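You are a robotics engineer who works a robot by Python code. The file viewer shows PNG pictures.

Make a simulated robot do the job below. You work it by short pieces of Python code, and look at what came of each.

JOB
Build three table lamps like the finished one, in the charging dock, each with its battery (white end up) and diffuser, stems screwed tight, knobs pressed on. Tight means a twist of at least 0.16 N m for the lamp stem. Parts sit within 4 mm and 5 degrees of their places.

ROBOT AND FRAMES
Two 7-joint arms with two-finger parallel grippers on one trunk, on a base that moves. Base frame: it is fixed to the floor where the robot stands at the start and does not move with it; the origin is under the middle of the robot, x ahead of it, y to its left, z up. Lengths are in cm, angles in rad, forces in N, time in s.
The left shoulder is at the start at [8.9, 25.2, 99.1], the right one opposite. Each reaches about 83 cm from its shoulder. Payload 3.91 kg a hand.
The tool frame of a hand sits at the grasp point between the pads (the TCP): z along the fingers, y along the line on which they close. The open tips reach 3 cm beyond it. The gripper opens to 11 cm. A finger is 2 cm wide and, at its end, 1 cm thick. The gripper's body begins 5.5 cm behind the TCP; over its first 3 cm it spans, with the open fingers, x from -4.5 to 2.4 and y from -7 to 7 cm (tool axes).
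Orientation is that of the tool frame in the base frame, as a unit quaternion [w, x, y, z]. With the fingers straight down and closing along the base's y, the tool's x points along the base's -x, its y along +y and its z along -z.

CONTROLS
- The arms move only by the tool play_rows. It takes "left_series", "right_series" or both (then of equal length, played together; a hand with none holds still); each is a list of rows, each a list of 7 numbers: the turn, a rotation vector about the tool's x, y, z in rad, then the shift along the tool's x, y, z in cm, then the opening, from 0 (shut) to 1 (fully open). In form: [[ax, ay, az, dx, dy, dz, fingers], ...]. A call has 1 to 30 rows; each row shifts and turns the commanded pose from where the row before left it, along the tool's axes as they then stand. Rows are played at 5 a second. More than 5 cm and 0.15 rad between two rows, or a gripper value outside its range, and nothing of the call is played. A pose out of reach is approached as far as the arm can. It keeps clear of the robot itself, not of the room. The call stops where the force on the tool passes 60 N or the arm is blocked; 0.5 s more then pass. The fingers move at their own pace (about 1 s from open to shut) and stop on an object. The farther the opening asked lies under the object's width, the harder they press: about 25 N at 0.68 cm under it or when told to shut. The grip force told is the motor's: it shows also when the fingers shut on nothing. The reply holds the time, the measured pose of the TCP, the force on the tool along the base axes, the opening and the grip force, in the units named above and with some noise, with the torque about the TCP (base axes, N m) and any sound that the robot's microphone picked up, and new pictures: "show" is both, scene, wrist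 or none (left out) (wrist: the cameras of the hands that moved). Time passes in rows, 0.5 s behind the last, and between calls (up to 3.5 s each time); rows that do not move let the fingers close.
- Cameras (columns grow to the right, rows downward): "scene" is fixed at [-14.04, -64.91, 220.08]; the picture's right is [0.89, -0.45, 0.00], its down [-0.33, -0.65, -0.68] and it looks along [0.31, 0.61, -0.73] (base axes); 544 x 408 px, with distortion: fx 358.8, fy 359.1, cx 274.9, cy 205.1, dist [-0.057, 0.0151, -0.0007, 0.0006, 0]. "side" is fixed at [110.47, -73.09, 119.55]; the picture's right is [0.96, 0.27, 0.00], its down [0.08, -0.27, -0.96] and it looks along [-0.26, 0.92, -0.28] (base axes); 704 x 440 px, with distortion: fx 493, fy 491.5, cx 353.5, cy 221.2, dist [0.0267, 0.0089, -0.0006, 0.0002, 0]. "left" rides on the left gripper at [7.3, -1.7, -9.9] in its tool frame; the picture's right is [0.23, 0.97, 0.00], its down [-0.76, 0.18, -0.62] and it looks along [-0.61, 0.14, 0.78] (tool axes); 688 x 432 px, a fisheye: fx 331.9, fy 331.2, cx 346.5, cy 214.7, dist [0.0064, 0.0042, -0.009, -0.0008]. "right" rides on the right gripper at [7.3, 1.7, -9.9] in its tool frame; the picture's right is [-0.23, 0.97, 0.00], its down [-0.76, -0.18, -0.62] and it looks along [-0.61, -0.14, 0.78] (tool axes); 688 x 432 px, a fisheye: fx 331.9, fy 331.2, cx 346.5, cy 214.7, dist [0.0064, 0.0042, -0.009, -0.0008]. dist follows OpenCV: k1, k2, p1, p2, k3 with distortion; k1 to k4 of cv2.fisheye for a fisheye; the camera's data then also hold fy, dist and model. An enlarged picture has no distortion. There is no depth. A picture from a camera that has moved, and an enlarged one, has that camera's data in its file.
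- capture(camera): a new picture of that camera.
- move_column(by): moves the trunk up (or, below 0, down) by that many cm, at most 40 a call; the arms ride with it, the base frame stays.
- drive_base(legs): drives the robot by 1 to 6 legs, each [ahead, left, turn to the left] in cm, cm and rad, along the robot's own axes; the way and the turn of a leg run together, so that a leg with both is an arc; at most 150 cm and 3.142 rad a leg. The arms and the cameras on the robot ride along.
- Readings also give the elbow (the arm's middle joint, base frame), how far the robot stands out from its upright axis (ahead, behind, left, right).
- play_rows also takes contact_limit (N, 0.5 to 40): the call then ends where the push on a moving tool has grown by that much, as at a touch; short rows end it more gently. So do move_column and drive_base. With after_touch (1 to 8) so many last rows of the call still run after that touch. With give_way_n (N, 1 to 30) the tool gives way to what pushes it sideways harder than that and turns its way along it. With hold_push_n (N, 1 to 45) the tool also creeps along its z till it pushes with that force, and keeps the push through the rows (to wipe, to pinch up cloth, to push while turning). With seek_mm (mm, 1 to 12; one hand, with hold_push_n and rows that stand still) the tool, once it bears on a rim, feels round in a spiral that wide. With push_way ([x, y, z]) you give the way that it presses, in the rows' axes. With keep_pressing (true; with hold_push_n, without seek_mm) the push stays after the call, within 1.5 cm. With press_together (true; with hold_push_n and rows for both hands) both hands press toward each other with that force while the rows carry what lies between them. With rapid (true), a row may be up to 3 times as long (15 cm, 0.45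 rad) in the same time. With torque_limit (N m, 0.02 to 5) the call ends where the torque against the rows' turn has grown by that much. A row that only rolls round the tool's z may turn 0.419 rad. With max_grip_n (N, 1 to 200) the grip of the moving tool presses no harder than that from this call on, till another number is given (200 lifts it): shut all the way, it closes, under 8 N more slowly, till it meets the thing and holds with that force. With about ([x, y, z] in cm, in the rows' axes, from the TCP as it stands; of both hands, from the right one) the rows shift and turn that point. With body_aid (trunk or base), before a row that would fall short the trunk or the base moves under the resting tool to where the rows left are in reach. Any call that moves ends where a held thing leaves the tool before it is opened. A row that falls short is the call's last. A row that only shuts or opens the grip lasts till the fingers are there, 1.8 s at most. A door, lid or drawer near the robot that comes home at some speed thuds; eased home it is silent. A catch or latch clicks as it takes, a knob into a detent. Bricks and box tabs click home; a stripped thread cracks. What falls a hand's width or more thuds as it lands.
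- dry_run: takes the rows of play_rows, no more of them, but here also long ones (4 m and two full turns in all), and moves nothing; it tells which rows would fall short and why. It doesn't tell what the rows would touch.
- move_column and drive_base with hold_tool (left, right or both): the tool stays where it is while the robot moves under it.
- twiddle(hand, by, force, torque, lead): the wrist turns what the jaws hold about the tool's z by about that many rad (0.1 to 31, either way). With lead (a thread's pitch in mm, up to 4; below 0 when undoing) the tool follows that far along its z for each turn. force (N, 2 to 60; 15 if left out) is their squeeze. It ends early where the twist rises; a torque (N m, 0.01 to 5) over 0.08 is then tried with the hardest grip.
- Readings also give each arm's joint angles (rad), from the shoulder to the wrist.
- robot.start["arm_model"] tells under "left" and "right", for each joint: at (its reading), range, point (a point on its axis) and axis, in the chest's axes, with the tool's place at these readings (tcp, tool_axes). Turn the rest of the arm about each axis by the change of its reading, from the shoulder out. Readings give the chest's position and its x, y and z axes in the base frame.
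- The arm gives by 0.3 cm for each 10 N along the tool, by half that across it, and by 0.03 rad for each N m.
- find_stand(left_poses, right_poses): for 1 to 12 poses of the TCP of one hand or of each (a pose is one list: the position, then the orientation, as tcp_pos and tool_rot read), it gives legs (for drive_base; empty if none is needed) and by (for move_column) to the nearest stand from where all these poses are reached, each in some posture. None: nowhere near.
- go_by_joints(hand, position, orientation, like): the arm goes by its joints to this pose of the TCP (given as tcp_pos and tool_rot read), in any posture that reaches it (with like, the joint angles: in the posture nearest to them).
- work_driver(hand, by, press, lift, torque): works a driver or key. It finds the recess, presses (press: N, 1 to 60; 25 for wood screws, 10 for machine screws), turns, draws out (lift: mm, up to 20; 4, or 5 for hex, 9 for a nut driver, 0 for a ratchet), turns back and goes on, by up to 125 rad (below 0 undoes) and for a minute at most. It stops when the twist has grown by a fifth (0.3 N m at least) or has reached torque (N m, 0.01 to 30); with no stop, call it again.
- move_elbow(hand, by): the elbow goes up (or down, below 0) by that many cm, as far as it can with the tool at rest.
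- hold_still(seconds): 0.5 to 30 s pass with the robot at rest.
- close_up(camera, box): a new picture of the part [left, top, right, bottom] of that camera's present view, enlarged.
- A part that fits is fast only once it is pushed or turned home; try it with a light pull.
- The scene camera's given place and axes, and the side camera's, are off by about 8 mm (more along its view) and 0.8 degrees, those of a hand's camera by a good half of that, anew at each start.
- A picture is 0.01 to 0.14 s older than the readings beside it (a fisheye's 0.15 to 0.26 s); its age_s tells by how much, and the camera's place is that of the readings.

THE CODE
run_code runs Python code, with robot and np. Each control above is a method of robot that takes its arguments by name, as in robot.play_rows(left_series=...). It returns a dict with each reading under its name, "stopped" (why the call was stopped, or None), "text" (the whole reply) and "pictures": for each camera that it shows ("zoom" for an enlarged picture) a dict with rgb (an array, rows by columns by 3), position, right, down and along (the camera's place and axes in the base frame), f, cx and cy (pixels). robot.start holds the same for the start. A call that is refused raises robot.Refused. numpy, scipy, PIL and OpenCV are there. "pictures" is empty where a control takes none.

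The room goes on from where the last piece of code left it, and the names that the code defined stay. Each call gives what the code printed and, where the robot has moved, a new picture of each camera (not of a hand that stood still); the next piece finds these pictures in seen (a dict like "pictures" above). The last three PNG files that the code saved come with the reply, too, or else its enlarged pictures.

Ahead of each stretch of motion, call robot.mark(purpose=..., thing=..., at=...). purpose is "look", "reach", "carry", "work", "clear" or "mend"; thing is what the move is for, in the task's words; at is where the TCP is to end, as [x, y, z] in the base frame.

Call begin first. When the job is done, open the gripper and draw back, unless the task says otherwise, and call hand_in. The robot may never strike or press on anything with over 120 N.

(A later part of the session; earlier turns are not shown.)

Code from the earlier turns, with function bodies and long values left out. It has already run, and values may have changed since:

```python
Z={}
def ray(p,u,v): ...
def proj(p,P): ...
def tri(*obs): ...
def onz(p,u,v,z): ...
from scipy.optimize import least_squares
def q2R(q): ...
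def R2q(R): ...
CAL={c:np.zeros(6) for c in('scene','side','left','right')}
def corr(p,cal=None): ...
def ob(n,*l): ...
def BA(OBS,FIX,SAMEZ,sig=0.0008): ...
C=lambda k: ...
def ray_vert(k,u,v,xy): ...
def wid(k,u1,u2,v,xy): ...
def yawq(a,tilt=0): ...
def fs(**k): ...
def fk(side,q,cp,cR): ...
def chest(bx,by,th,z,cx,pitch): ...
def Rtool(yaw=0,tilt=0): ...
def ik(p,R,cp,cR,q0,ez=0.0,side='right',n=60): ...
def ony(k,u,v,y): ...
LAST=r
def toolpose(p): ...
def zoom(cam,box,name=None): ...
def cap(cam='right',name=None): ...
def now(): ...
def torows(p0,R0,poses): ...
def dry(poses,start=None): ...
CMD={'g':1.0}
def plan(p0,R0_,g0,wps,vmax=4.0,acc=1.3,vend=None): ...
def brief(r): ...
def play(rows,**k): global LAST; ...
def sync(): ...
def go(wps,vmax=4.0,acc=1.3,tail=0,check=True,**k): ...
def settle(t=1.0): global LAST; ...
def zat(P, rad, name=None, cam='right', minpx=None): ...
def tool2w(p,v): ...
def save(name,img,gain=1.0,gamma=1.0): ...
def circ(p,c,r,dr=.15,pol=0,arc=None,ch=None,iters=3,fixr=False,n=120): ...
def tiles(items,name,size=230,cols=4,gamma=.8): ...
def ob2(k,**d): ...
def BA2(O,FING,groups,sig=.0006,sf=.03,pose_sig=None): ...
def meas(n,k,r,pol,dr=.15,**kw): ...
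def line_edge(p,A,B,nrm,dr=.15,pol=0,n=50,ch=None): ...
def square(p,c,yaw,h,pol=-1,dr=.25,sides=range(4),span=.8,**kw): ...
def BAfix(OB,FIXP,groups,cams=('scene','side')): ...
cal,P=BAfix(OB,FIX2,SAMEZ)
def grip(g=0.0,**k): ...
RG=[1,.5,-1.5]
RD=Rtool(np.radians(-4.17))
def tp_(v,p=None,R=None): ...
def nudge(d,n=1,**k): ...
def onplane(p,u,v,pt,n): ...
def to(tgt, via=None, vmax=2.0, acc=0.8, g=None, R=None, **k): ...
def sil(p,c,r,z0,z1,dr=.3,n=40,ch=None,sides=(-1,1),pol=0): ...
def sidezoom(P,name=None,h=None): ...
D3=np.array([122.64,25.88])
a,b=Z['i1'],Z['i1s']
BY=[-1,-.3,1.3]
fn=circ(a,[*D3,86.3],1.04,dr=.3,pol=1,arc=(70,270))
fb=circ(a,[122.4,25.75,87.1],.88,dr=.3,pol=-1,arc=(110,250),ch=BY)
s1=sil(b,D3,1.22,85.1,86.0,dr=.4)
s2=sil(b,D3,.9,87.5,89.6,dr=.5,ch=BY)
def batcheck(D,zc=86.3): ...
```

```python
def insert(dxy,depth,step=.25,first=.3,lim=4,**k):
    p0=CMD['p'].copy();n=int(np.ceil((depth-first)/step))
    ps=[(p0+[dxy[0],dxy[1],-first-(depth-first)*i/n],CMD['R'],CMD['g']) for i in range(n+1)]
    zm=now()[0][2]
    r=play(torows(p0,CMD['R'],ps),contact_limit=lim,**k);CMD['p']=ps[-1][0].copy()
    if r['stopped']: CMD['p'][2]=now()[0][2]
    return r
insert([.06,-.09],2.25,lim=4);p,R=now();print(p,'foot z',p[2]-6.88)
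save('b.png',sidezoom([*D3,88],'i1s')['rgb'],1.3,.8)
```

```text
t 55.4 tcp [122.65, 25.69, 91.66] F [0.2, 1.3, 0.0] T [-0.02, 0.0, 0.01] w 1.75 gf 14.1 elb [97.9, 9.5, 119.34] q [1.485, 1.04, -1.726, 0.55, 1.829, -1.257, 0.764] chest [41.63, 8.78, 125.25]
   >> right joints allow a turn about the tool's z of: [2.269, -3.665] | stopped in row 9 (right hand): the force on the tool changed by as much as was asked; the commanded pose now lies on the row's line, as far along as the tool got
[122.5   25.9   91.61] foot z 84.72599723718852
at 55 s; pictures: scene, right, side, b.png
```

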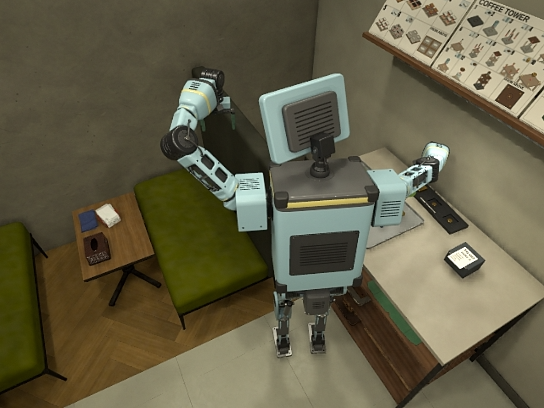

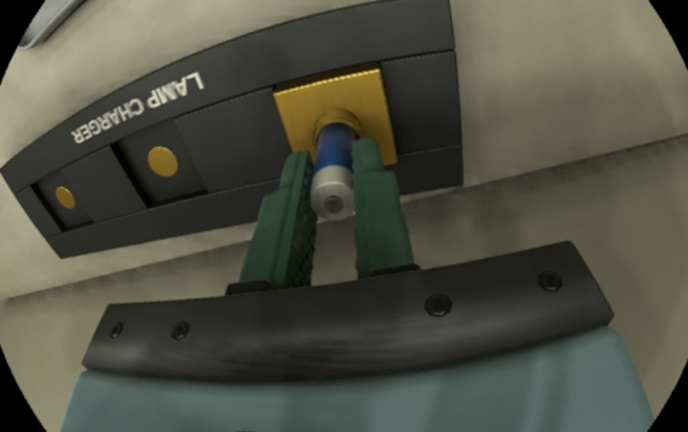

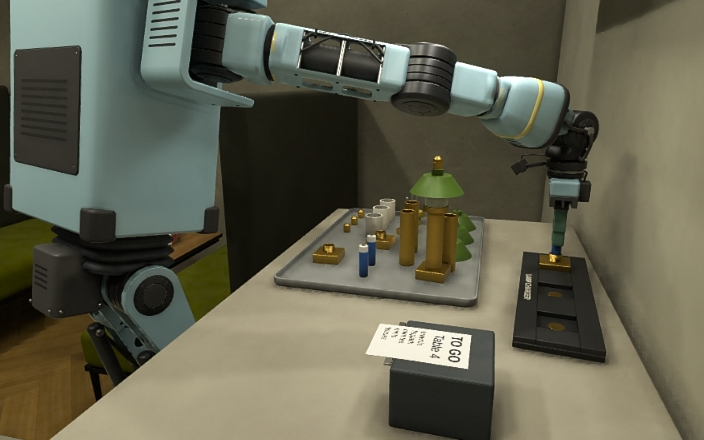

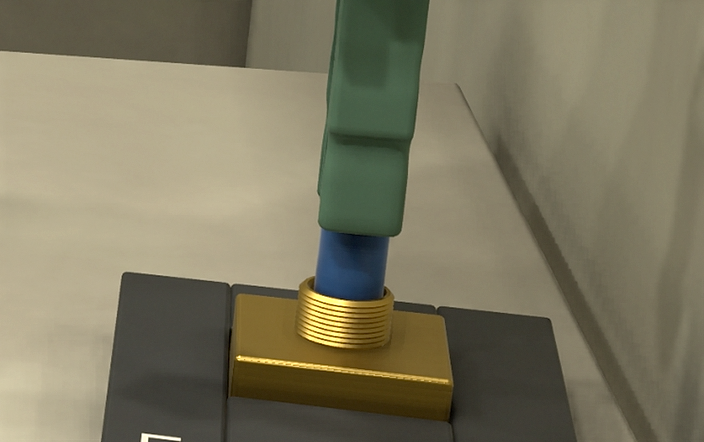

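```python
robot.mark(purpose='clear',thing='battery',at=[122.6,26,97])
grip(.3)
robot.mark(purpose='reach',thing='lamp base',at=[85.85,33.3,86.1])
RB=Rtool(np.radians(-3.3));c=CMD['p']
go([([c[0],c[1],96.5],RD,.3),([116,30,102],RD,.45),([96,33,103],RB,.63),([86.3,33.3,99],),([85.9,33.3,95],),([85.9,33.3,91],)])
settle(.5)
save('b.png',sidezoom([*D3,88],'i1s')['rgb'],1.3,.8)
```

```text
t 55.9 tcp [122.65, 25.69, 91.66] F [1.0, 0.7, -0.3] T [0.01, 0.01, 0.01] w 3.33 gf 0.0 elb [97.9, 9.5, 119.34] q [1.485, 1.04, -1.726, 0.552, 1.829, -1.257, 0.764] chest [41.63, 8.78, 125.26]
   >> right joints allow a turn about the tool's z of: [2.269, -3.665]
t 59.8 tcp [85.65, 33.01, 90.82] F [0.3, -0.2, -0.1] T [0.01, -0.01, 0.05] w 6.88 gf 0.1 elb [98.56, 7.57, 121.36] q [1.578, 1.11, -1.843, 1.986, 1.316, -1.216, 2.204] chest [41.63, 8.76, 125.28]
   >> right joints allow a turn about the tool's z of: [0.698, -5.236]
at [85.65 33.12 90.93] err [-0.25 -0.18 -0.07] rot err [ 0.03 -0.02 -0.28] F [0.5, 0.2, -0.1] w 6.88
at 60 s; pictures: scene, right, side, b.png
```

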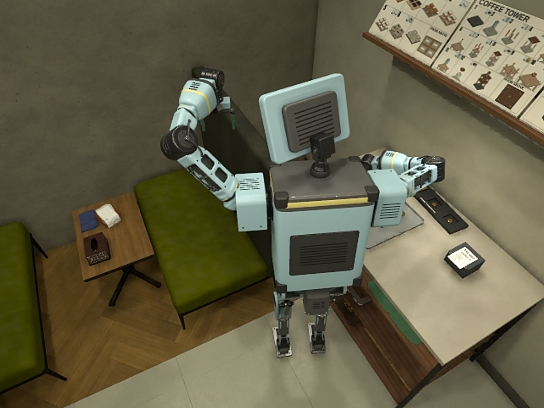

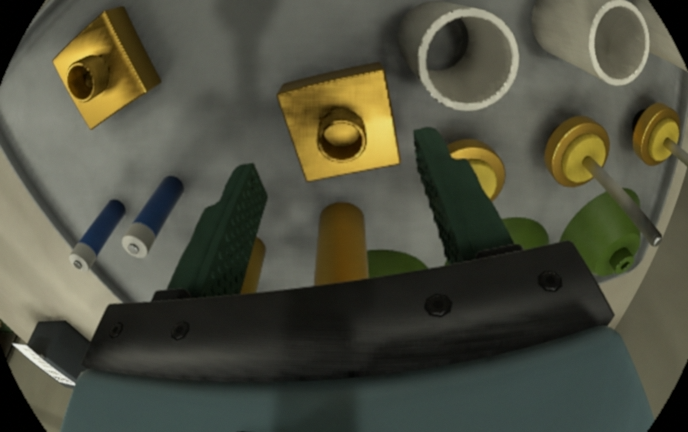

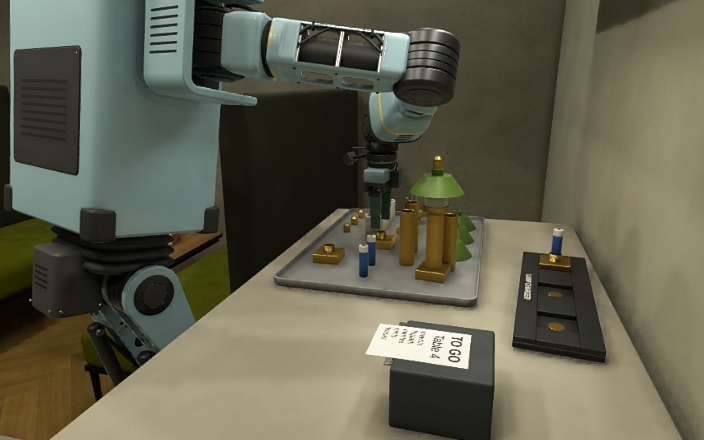

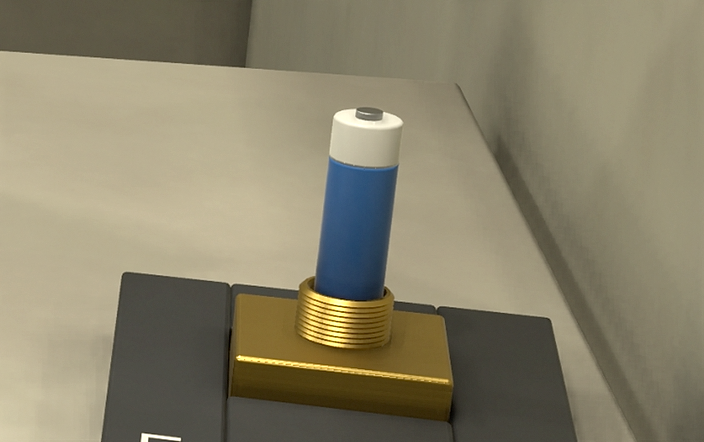

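```python
CMD['p']=CMD['p']+[-.2,-.2,-.1]
to([85.8,33.33,86.1],via=[[85.8,33.33,88.5]])
grip(0,max_grip_n=200);p,R=settle(.5)
a=zat(p-[0,0,2],4.5,'g2');g=square(a,[85.75,p[1],84.01],np.radians(-3.3),2.76,sides=[0,2,3]);HB=R.T@(g['c']-p);print('held',HB,np.degrees(g['yaw']),g['frac'],g['h'])
assert 5.4<LAST['right_gripper_width']<5.75
D2=np.array([121.76,13.27]);t=[D2[0]+HB[0],D2[1]]
robot.mark(purpose='carry',thing='lamp base',at=[t[0],t[1],86.9])
go([([85.8,33.3,94],),([90,33,102],RD),([106,32,103],),([118,21,100],),([*t,93],),([*t,88.7],)])
p,R=settle(.7)
a=zat([120.6,13.3,83.5],4.5,'d2c');save('a.png',a['rgb'],2,.7);save('b.png',sidezoom([*D2,85],'i2s')['rgb'],1.6,.7)
```

```text
t 61.7 tcp [85.75, 33.39, 86.04] F [0.3, 0.1, 0.4] T [-0.02, 0.02, 0.0] w 6.88 gf 0.1 elb [98.01, 8.6, 119.46] q [1.503, 1.051, -1.89, 1.89, 1.26, -1.115, 2.204] chest [41.62, 8.74, 125.3]
   >> right joints allow a turn about the tool's z of: [0.873, -5.236]
t 62.7 tcp [85.75, 33.39, 86.05] F [-0.6, 0.5, 0.6] T [-0.01, -0.03, 0.03] w 5.57 gf 25.0 elb [98.33, 8.92, 119.45] q [1.503, 1.051, -1.888, 1.888, 1.26, -1.115, 2.204] chest [41.62, 8.75, 125.3]
   >> right joints allow a turn about the tool's z of: [0.873, -5.236]
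at [85.84 33.39 86.1 ] err [-0.    0.08  0.04] rot err [ 0.01 -0.04 -0.36] F [0.1, -0.2, 0.2] w 5.57
held [-0.02 -0.03  2.09] -3.501819659984511 0.8733333333333333 2.7758559387846047
t 67.6 tcp [121.66, 13.39, 88.79] F [0.4, 0.5, -3.7] T [-0.01, -0.01, 0.01] w 5.57 gf 25.1 elb [98.85, -2.33, 121.48] q [1.401, 1.395, -1.794, 0.956, 1.868, -1.08, 0.777] chest [41.67, 8.78, 125.36]
   >> right joints allow a turn about the tool's z of: [2.094, -3.665]
at [121.62  13.4   88.86] err [-0.13  0.13  0.16] rot err [ 0.26 -0.03  0.1 ] F [-0.2, 0.3, -2.7] w 5.57
at 68 s; pictures: scene, right, side, a.png, b.png
```

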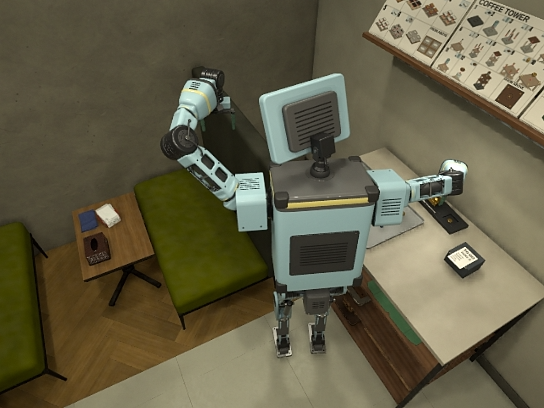

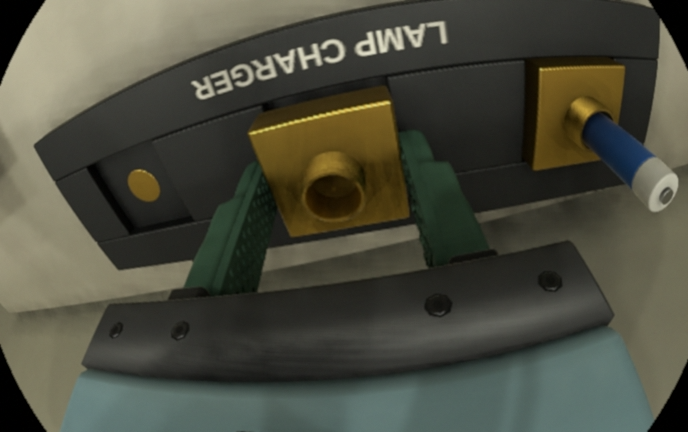

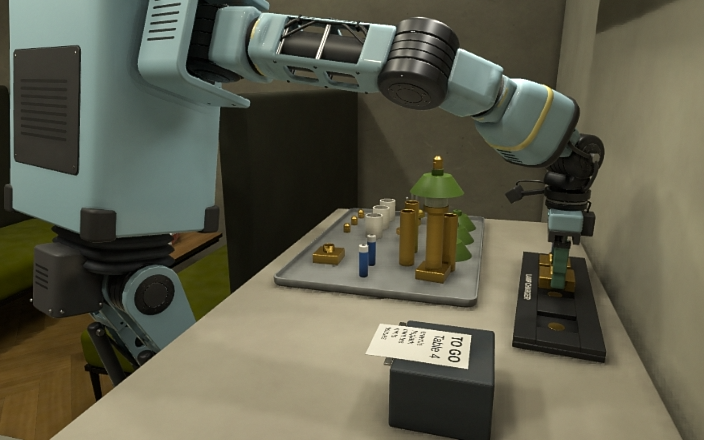

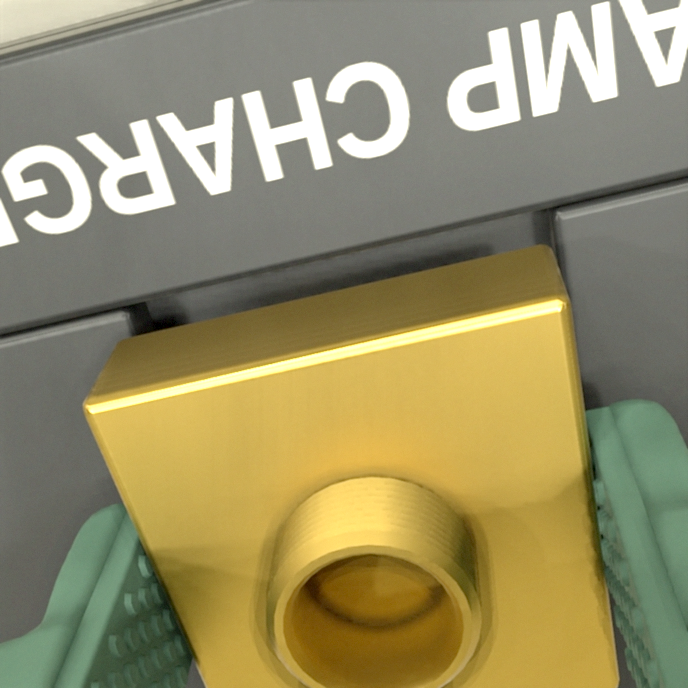

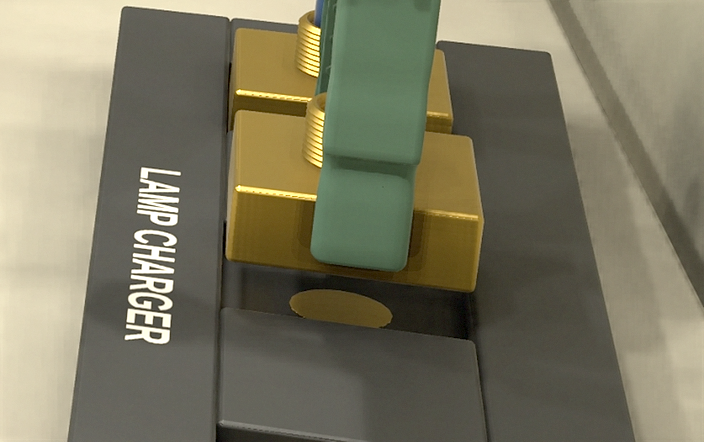

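```python
p,R=now();b=Z['i2s']
def sidept(u,v,yt,b=b): return R.T@(onplane(b,u,v,p+R@[0,yt,0],R[:,1])-p)
print('base top',sidept(236,188,-2.8),sidept(483,218,-2.8),'bottom',sidept(227,261,-2.8),sidept(477,293,-2.8))
print('step',sidept(326,152,-4.2),sidept(420,163,-4.2),'tip',sidept(358,266,-3.4),sidept(358,266,-2.8))
print('pocket near corners side',[onz(C('i2s'),u,v,83.45) for u,v in[(221,308),(478,341)]],'base corners',[p+R@sidept(*uv,-2.8) for uv in[(227,261),(477,293)]])
X=np.array([onz(C('d2c'),u,v,83.65) for u,v in[(128,310),(555,210)]]);print(X,X.mean(0))
Y=np.array([onz(C('d2c'),u,v,p[2]-4.09) for u,v in[(124,336),(552,243)]]);print(Y,Y.mean(0))
f=circ(zat([120.83,.65,82.8],3,'d1b'),[120.83,.65,82.8],1.2,dr=.4,pol=-1,ch=RG);print(f['c'],f['r'],f['frac'])
```

```text
base top [ 2.71 -2.8   2.35] [-2.81 -2.8   2.36] bottom [ 2.74 -2.8   4.27] [-2.88 -2.8   4.28]
step [ 0.86 -4.2   0.64] [-1.2  -4.2   0.65] tip [-0.17 -3.4   3.73] [-0.21 -2.8   3.98]
pocket near corners side [array([118.64,  10.53,  83.45]), array([124.41,  10.16,  83.45])] base corners [array([118.69,  10.82,  84.58]), array([124.3 ,  10.42,  84.57])]
[[118.62  10.66  83.65]
 [119.05  16.6   83.65]] [118.83  13.63  83.65]
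[[118.62  10.86  84.77]
 [119.09  16.42  84.77]] [118.86  13.64  84.77]
[120.75   0.76  82.8 ] 1.2078595985332863 1.0
at 68 s; pictures: 253_zoom.png
```

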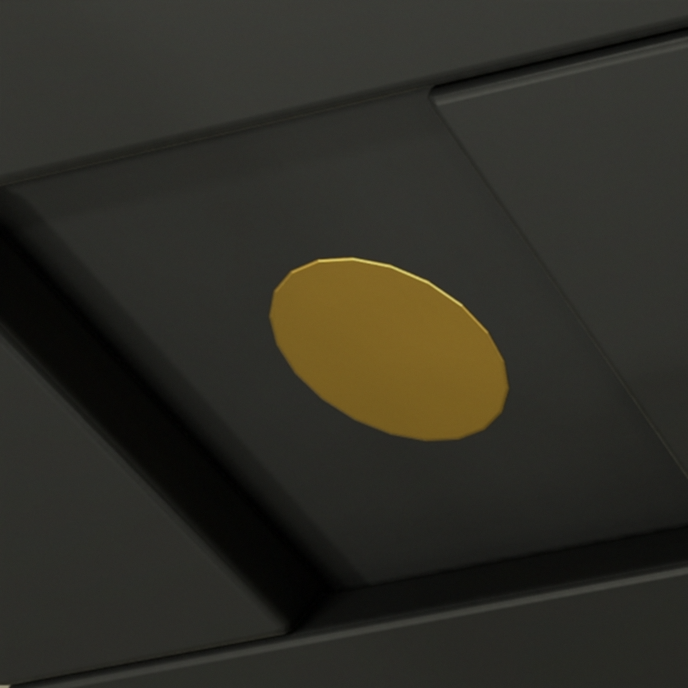

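```python
FO=[('rf1',403,148,1,-1,7.7),('rf1',535,427,-1,-1,7.7),('rf2',189,188,1,1,7.7),('b3a',141,502,1,-1,3.66),('b3a',478,434,1,1,3.66),('b3g',279,276,1,-1,1.75),('b3g',427,245,1,1,1.75),('i1',247,445,1,-1,1.75),('i1',431,407,1,1,1.75),('g1',131,327,1,-1,7.3),('g1',171,413,-1,-1,7.3),('g1',562,237,1,1,7.3)]
def res(x):
    cal=dict(CAL);cal['right']=np.r_[x[:3],CAL['right'][3:]];r=[]
    for k,u,v,sx,sy,w in FO: r+=list((proj(corr(Z[k],cal),tool2w(Z[k],[sx*x[4],sy*(w/2+x[3]),3]))[0]-[u,v])/Z[k]['f']*14)
    return np.array(r)
s=least_squares(res,[0,0,0,0,1.]);print(s.x,np.round(s.fun,3),CAL['right'][:3])
```

```text
[-0.33  0.3   0.38  0.07  0.95] [-0.    0.01 -0.01 -0.02 -0.   -0.01 -0.    0.01 -0.01 -0.01 -0.   -0.01 -0.01 -0.    0.   -0.    0.01 -0.    0.    0.    0.02  0.02  0.    0.02] [-0.33  0.29  0.43]
at 68 s; pictures: none, as the robot has not moved
```

```python
p,R=now();a=zat(tool2w(Z['d2c'],[0,0,.6]),2,'n1');items=[]
for zt in(.64,.45,.25):
    f=circ(a,p+R@[0,0,zt],1.04,dr=.15,pol=1);print(zt,R.T@(f['c']-p),round(f['r'],4),f['frac'])
items.append((a,f,'n'))
for k,n in[('r3','base2'),('r5','base2'),('r6','base1'),('ba3','base3')]:
    for dz in(0,.2,.4):
        c=P[n]+(C(k)['position']-P[n])*dz/(C(k)['position'][2]-P[n][2]);f=circ(Z[k],c,1.03,pol=1);print(k,f['c'],round(f['r'],4),end=' | ')
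    print()
tiles(items,'t.png',size=400)
```

```text
0.64 [-0.07 -0.07  0.64] 1.0464 0.9333333333333333
0.45 [ 0.06 -0.03  0.45] 1.0266 0.9333333333333333
0.25 [ 0.11 -0.02  0.25] 1.0673 0.475
r3 [77.15 29.88 85.46] 1.0218 | r3 [77.06 29.93 85.66] 1.0182 | r3 [76.96 29.98 85.86] 1.0147 | 
r5 [77.14 29.87 85.46] 1.0398 | r5 [77.07 29.9  85.66] 1.0294 | r5 [77.   29.92 85.86] 1.019 | 
r6 [77.22 20.8  85.43] 1.0413 | r6 [77.15 20.91 85.63] 1.0309 | r6 [77.08 21.03 85.83] 1.0205 | 
ba3 [85.75 33.31 85.46] 1.0413 | ba3 [85.69 33.26 85.66] 1.0295 | ba3 [85.62 33.21 85.86] 1.0178 |
at 68 s; pictures: t.png
```

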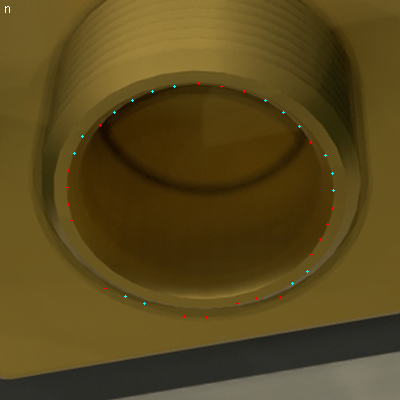

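```python
insert([.08,0],2.3,first=.5,lim=7);p,R=now();print(p)
save('a.png',zat([120.6,13.3,83.5],4.5,'d2c')['rgb'],2,.7);save('b.png',sidezoom([*D2,85],'i2s')['rgb'],1.6,.7)
```

```text
t 70.8 tcp [121.91, 13.34, 87.14] F [-0.9, 1.6, -0.2] T [-0.04, 0.07, -0.02] w 5.57 gf 24.8 elb [98.94, -1.31, 121.01] q [1.45, 1.36, -1.923, 0.913, 1.953, -1.028, 0.74] chest [41.57, 8.93, 125.15]
   >> right joints allow a turn about the tool's z of: [2.269, -3.665] | stopped in row 9 (right hand): the force on the tool changed by as much as was asked; the commanded pose now lies on the row's line, as far along as the tool got
[121.83  13.37  87.09]
at 71 s; pictures: scene, right, side, a.png, b.png
```

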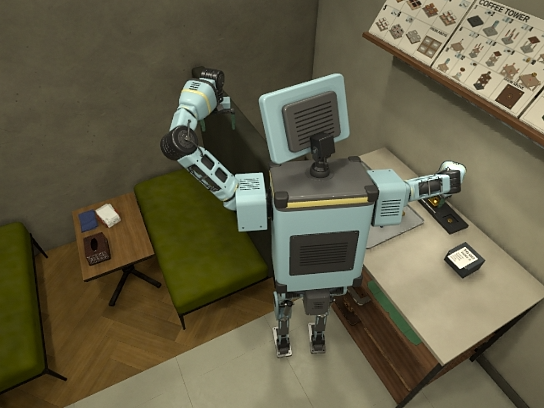

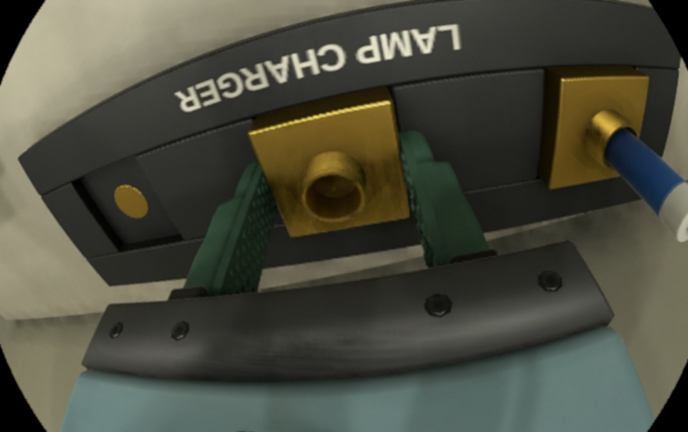

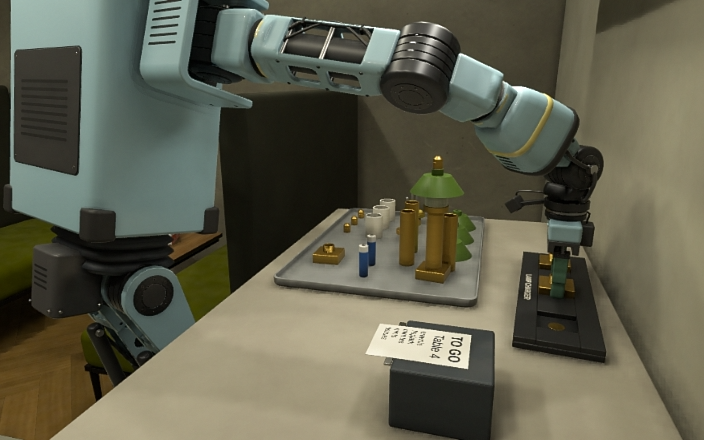

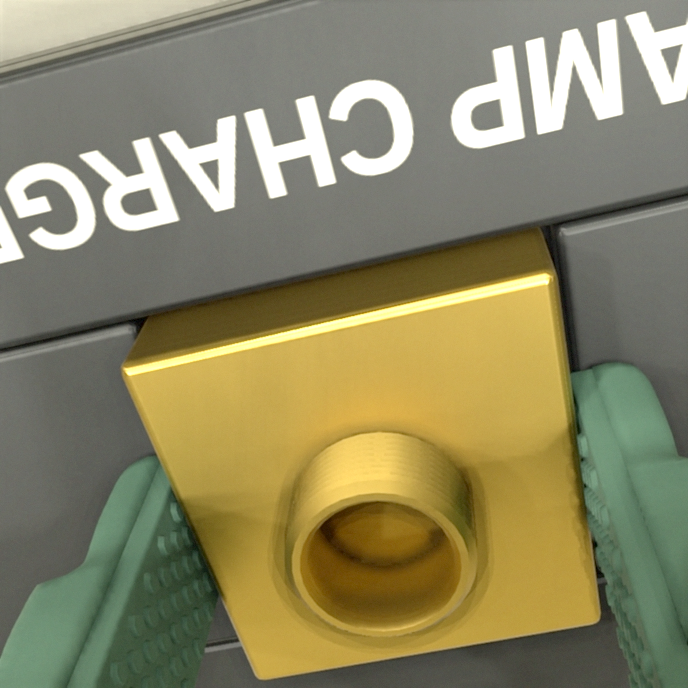

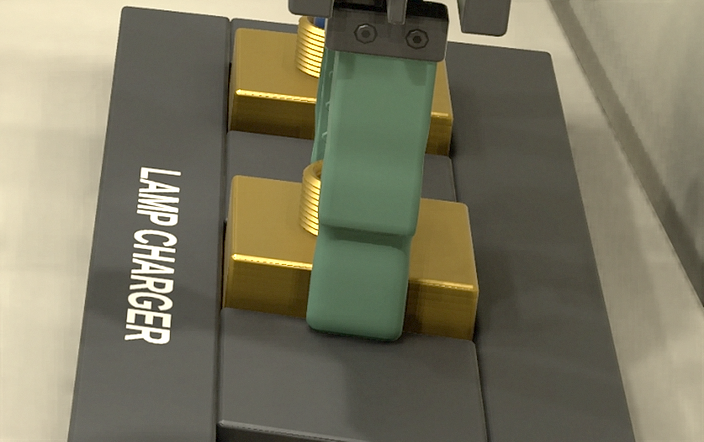

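```python
robot.mark(purpose='clear',thing='lamp base',at=[121.8,13.3,93])
grip(.62)
robot.mark(purpose='reach',thing='battery',at=[86.75,20.4,89.1])
c=CMD['p'];B2=[86.76,20.4]
go([([c[0],c[1],92],RD,.62),([115,15,108],RD,.45),([101,18,113],RD,.3),([89,20,108],),([*B2,100],),([*B2,92.5],)])
p,R=settle(.5)
def batpos(n,xy):
    a=zat([*xy,88.4],2.5,'bb');cam=C('bb')['position'];a0=np.degrees(np.arctan2(cam[1]-xy[1],cam[0]-xy[0]))
    f=circ(a,[*xy,88.5],.9,dr=.25,pol=-1,arc=(a0+105,a0+255),fixr=True);print(n,f['c'],f['frac']);tiles([(a,f,n)],'t.png');return f['c']
q=batpos('bat2',B2)
save('b.png',sidezoom([*D2,85],'i2s')['rgb'],1.6,.7)
```

```text
t 71.4 tcp [121.87, 13.33, 87.05] F [0.6, 1.7, 3.7] T [-0.05, 0.04, -0.01] w 6.83 gf 0.1 elb [98.94, -1.31, 121.01] q [1.45, 1.36, -1.923, 0.915, 1.951, -1.028, 0.742] chest [41.56, 8.92, 125.16]
   >> right joints allow a turn about the tool's z of: [2.269, -3.665]
t 76.1 tcp [86.78, 20.49, 92.18] F [0.7, -0.2, -0.3] T [-0.01, 0.01, 0.02] w 3.29 gf 0.1 elb [98.02, -5.39, 122.84] q [1.473, 1.497, -1.817, 2.311, 1.189, -1.216, 2.171] chest [41.66, 8.7, 125.42]
   >> right joints allow a turn about the tool's z of: [0.698, -5.061]
at [86.78 20.61 92.19] err [ 0.02  0.21 -0.31] rot err [ 0.01 -0.34 -0.14] F [0.3, -0.1, 0.2] w 3.29
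bat2 [86.78 20.58 88.5 ] 0.625
at 77 s; pictures: scene, right, side, t.png, b.png
```

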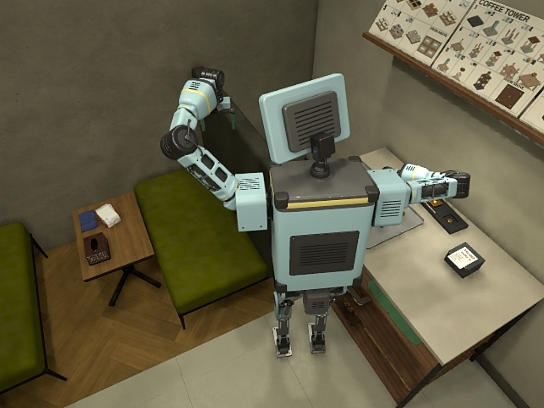

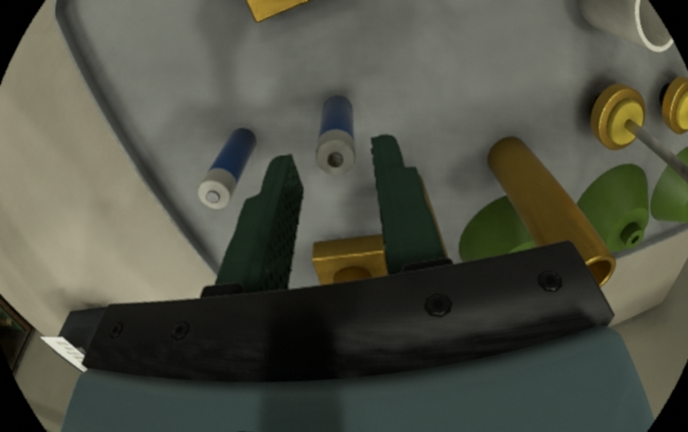

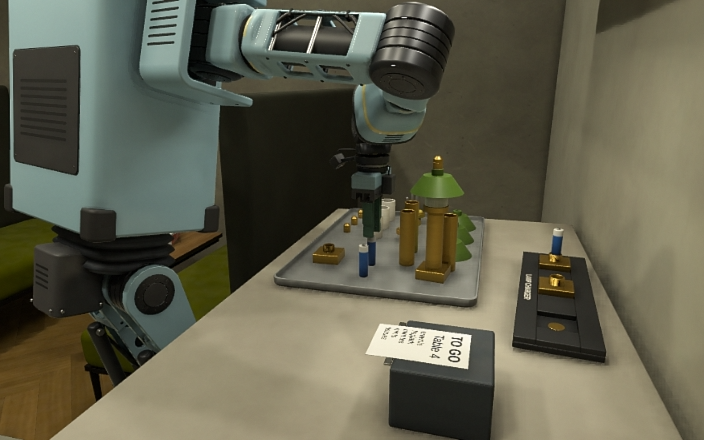

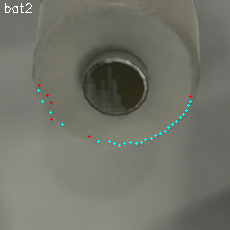

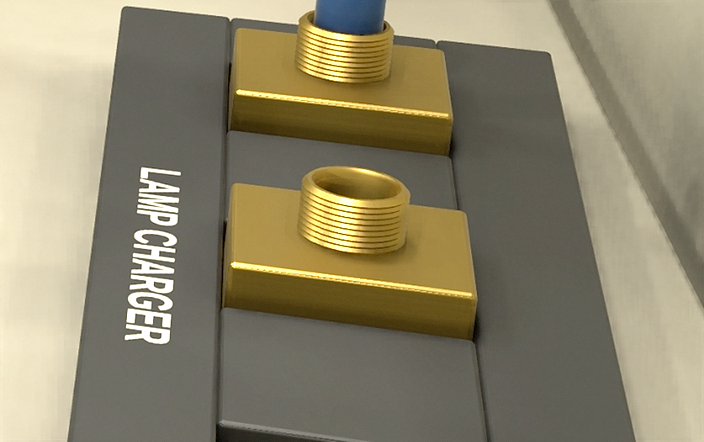

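```python
to([q[0],q[1],88.9])
grip(0,max_grip_n=15);print(now()[0])
assert 1.6<LAST['right_gripper_width']<1.9
D2=np.array([121.8,13.33])
robot.mark(purpose='carry',thing='battery',at=[*D2,91.7])
c=CMD['p']
go([([c[0],c[1],99],),([89,20,111],),([100,18,116],),([116,14.5,111],),([*D2,100],),([*D2,94.1],)])
settle(.7);batcheck(D2)
```

```text
t 78.0 tcp [86.87, 20.52, 88.89] F [0.5, -0.1, -0.1] T [-0.02, 0.01, -0.02] w 3.29 gf 0.1 elb [98.39, -4.19, 121.98] q [1.403, 1.447, -1.848, 2.251, 1.117, -1.14, 2.199] chest [41.66, 8.72, 125.42]
   >> right joints allow a turn about the tool's z of: [0.698, -5.236]
t 78.9 tcp [86.86, 20.51, 88.88] F [-0.1, 0.4, -0.5] T [0.03, -0.01, 0.0] w 1.74 gf 13.8 elb [98.39, -4.19, 121.98] q [1.403, 1.447, -1.848, 2.251, 1.115, -1.138, 2.199] chest [41.66, 8.72, 125.42]
   >> right joints allow a turn about the tool's z of: [0.698, -5.236]
[86.82 20.59 88.78]
t 83.4 tcp [121.91, 13.36, 93.97] F [-0.7, 1.0, -0.9] T [0.04, -0.02, -0.02] w 1.73 gf 14.6 elb [98.3, -4.09, 123.03] q [1.421, 1.456, -1.644, 1.033, 1.74, -1.218, 0.834] chest [41.5, 8.46, 125.55]
   >> right joints allow a turn about the tool's z of: [2.094, -3.84]
at [121.86  13.56  93.95] err [ 0.06  0.23 -0.15] rot err [ 0.09 -0.34 -0.16] F [0.5, -0.2, -1.1] w 1.73
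hand: cup [121.75  13.41  86.3 ] 1.0 bat [121.99  13.47  87.07] 0.8833333333333333 d [-0.24 -0.06]
side: cup -0.07447800136284423 0.5333333333333333 bat [0.03 0.04]
at 84 s; pictures: scene, right, side, t.png, a.png, b.png
```

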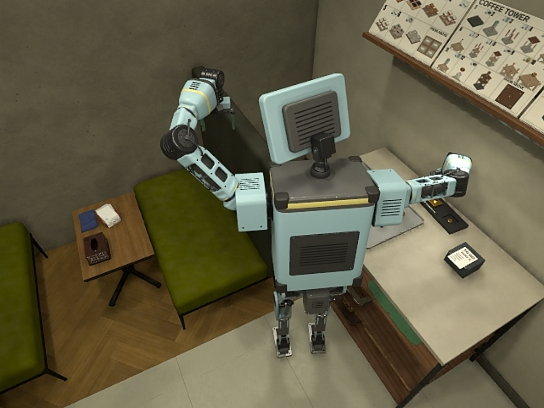

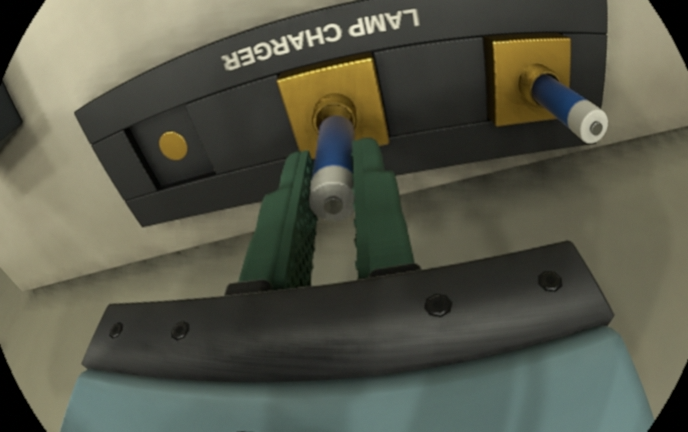

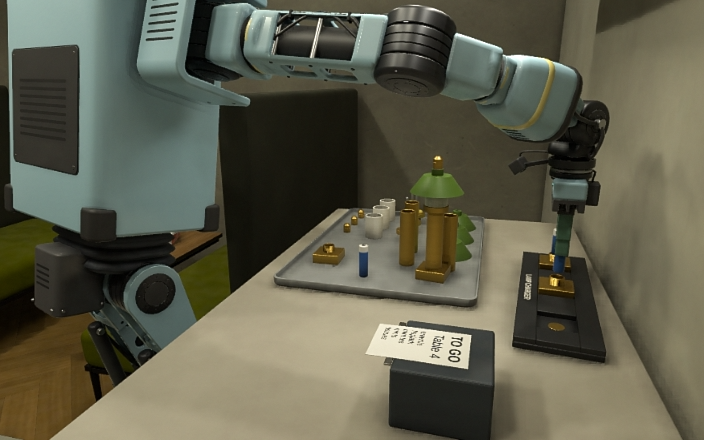

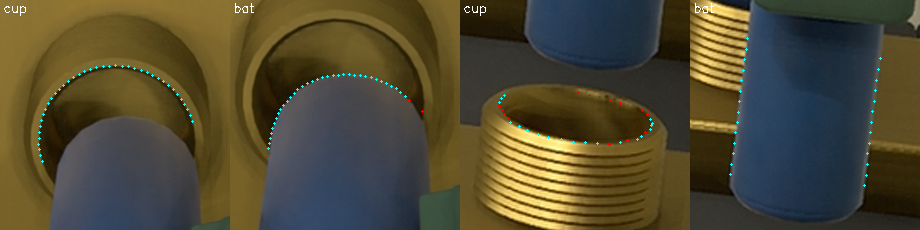

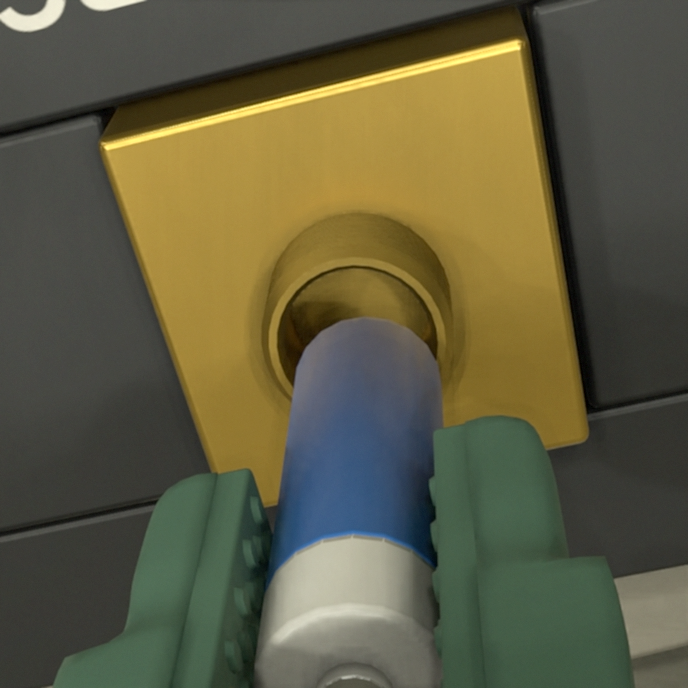

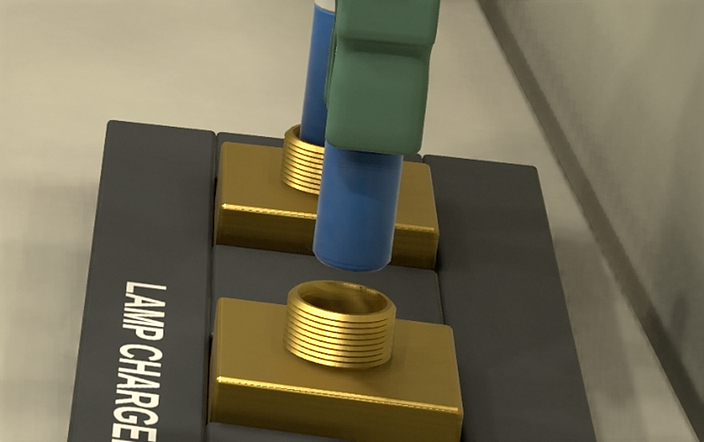

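```python
insert([-.19,-.05],2.6,first=.2,lim=4);p,R=now();print(p,'foot z',p[2]-6.88)
save('b.png',sidezoom([*D2,88],'i1s')['rgb'],1.3,.8)
```

```text
t 85.9 tcp [121.7, 13.28, 93.16] F [0.3, -0.2, 0.3] T [0.01, 0.0, -0.01] w 1.73 gf 14.4 elb [98.54, -4.2, 122.92] q [1.395, 1.457, -1.649, 1.042, 1.751, -1.192, 0.838] chest [41.5, 8.49, 125.54]
   >> right joints allow a turn about the tool's z of: [2.094, -3.84] | stopped in row 6 (right hand): the force on the tool changed by as much as was asked; the commanded pose now lies on the row's line, as far along as the tool got
[121.62  13.38  93.05] foot z 86.16685026752006
at 86 s; pictures: scene, right, side, b.png
```

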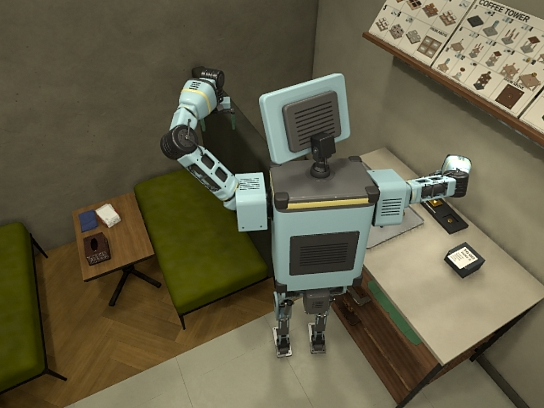

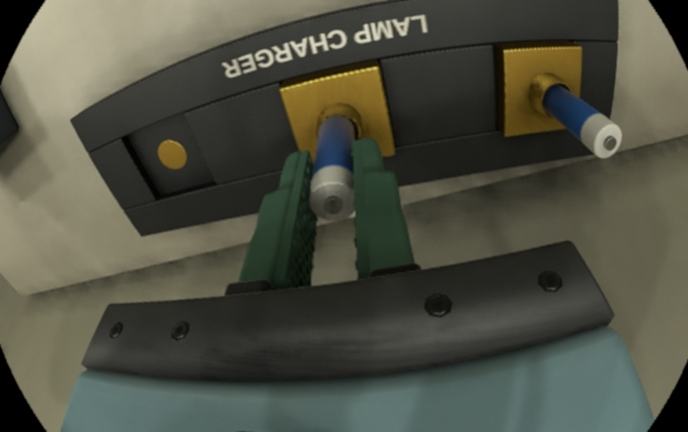

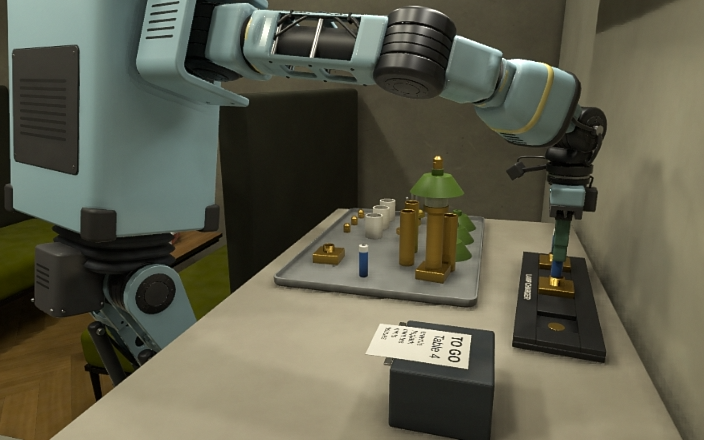

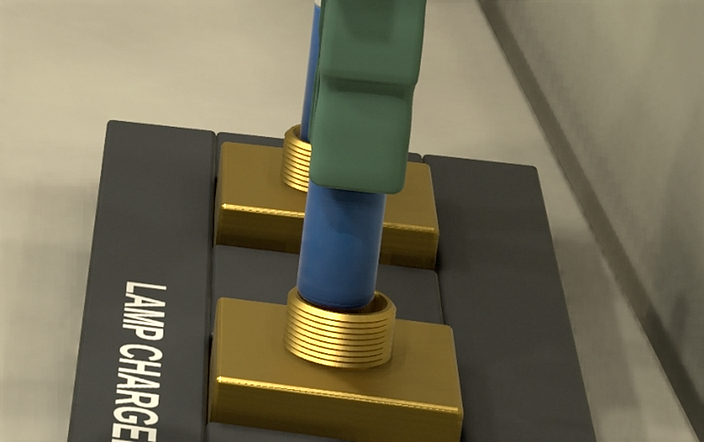

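```python
batcheck(D2)
```

```text
hand: cup [121.85  13.41  86.3 ] 0.5 bat [121.75  13.29  86.17] 0.6333333333333333 d [0.1  0.12]
side: cup -0.0725222611502693 0.525 bat [-0.25 -0.23]
at 86 s; pictures: t.png, a.png, b.png
```

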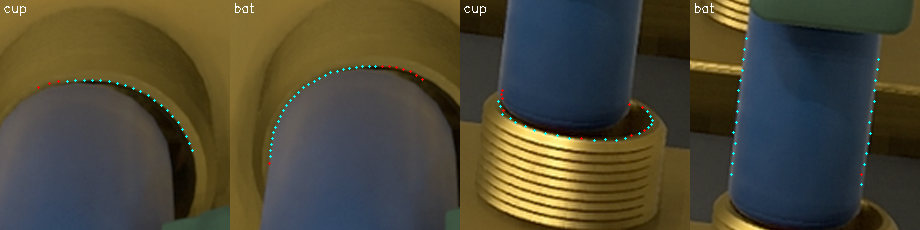

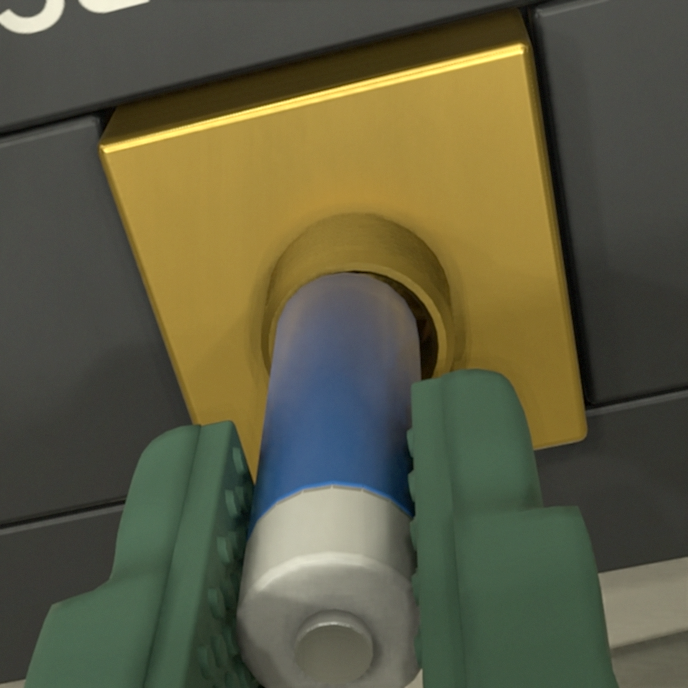

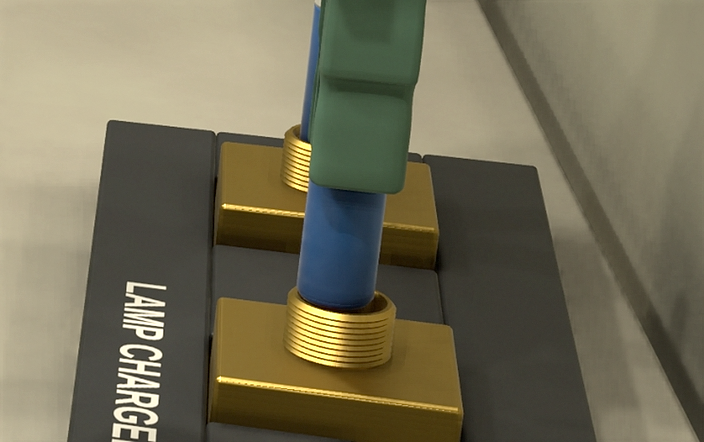

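```python
ps=[(CMD['p']+[.09,.08,.05],CMD['R'],0)]*2+[(CMD['p']+[.09,.08,-.22*i],CMD['R'],0) for i in range(1,9)]
r=play(torows(CMD['p'],CMD['R'],ps),contact_limit=4);CMD['p']=ps[-1][0].copy();p,R=now();CMD['p'][2]=p[2]
print(p,'foot z',p[2]-6.88)
save('b.png',sidezoom([*D2,88],'i1s')['rgb'],1.3,.8)
```

```text
t 88.6 tcp [121.62, 13.28, 91.55] F [0.5, -0.4, -0.6] T [-0.05, 0.0, -0.02] w 1.73 gf 14.5 elb [98.82, -3.8, 122.27] q [1.36, 1.433, -1.655, 1.009, 1.777, -1.159, 0.822] chest [41.51, 8.49, 125.54]
   >> right joints allow a turn about the tool's z of: [2.094, -3.84] | stopped in row 10 (right hand): the force on the tool changed by as much as was asked; the commanded pose now lies on the row's line, as far along as the tool got
[121.63  13.32  91.61] foot z 84.72868545034765
at 89 s; pictures: scene, right, side, b.png
```

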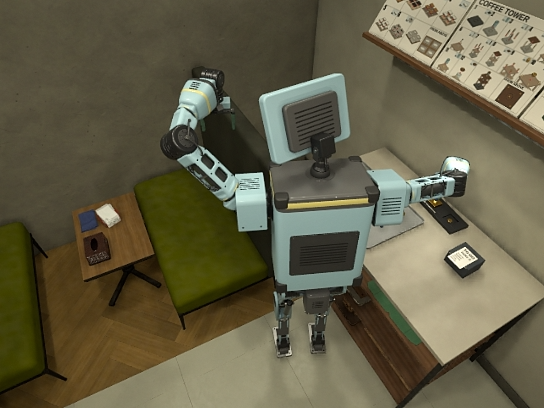

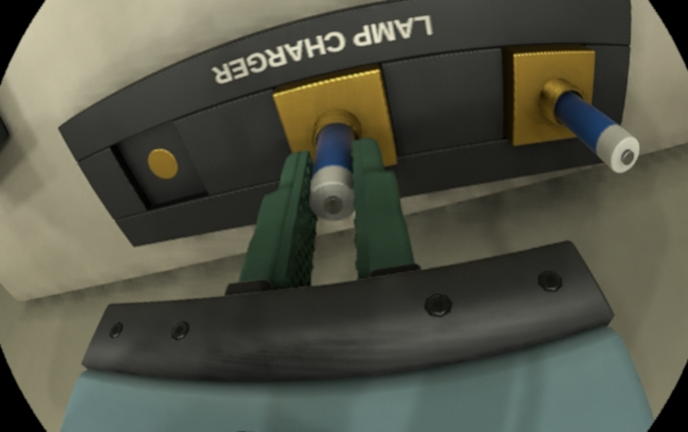

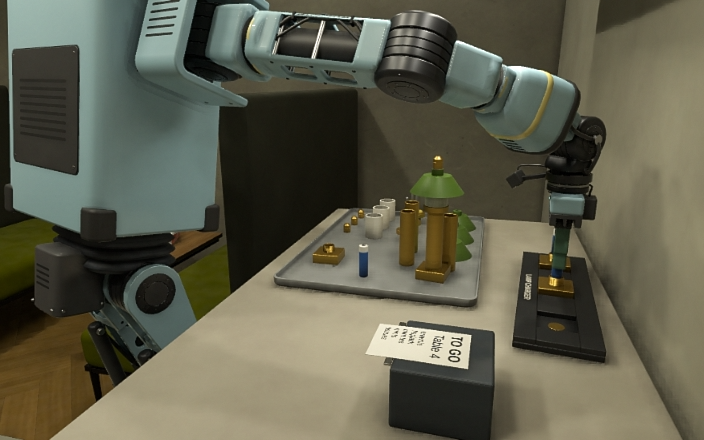

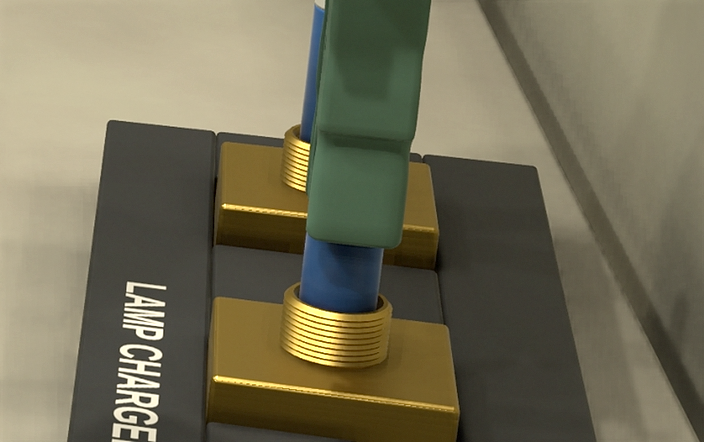

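```python
robot.mark(purpose='clear',thing='battery',at=[121.7,13.3,97])
grip(.3)
RB=Rtool(np.radians(2.6));B1=[77.15,20.87];c=CMD['p']
robot.mark(purpose='reach',thing='lamp base',at=[*B1,86.45])
go([([c[0],c[1],96.5],RD,.3),([115,15,109],RD,.4),([101,19,113],RD,.55),([88,22,108],RB,.65),([80,22.5,97],),([*B1,90],)])
p,R=settle(.5)
a=zat([*B1,84.5],4.5,'ba1');f=circ(a,[*B1,85.6],1.035,dr=.25,pol=1);g=square(a,f['c']-[0,0,1.43],np.radians(2.6),2.72);print(f['c'],f['r'],f['frac'],g['c'],np.degrees(g['yaw']),g['h'])
tiles([(a,f,'n'),(a,g,'b')],'t.png')
```

```text
t 89.1 tcp [121.62, 13.29, 91.55] F [-0.2, -1.1, 0.6] T [0.06, -0.03, 0.04] w 3.35 gf 0.1 elb [98.63, -3.69, 122.39] q [1.36, 1.433, -1.655, 1.009, 1.775, -1.159, 0.822] chest [41.51, 8.49, 125.54]
   >> right joints allow a turn about the tool's z of: [2.094, -3.84]
t 93.6 tcp [77.14, 21.04, 89.59] F [0.2, -0.5, -0.1] T [0.01, -0.01, 0.02] w 7.14 gf 0.0 elb [98.71, 1.35, 118.42] q [1.215, 1.251, -1.696, 2.426, 0.979, -1.314, 2.429] chest [41.54, 8.61, 125.53]
   >> right joints allow a turn about the tool's z of: [0.524, -5.585]
at [77.24 21.09 89.79] err [ 0.09  0.22 -0.21] rot err [-0.15 -0.29  0.2 ] F [0.6, -0.3, -0.8] w 7.14
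[77.38 20.89 85.6 ] 1.0424256570034707 0.9916666666666667 [77.36 20.89 84.17] 2.7429307900908757 2.7099975133509675
at 94 s; pictures: scene, right, side, t.png
```

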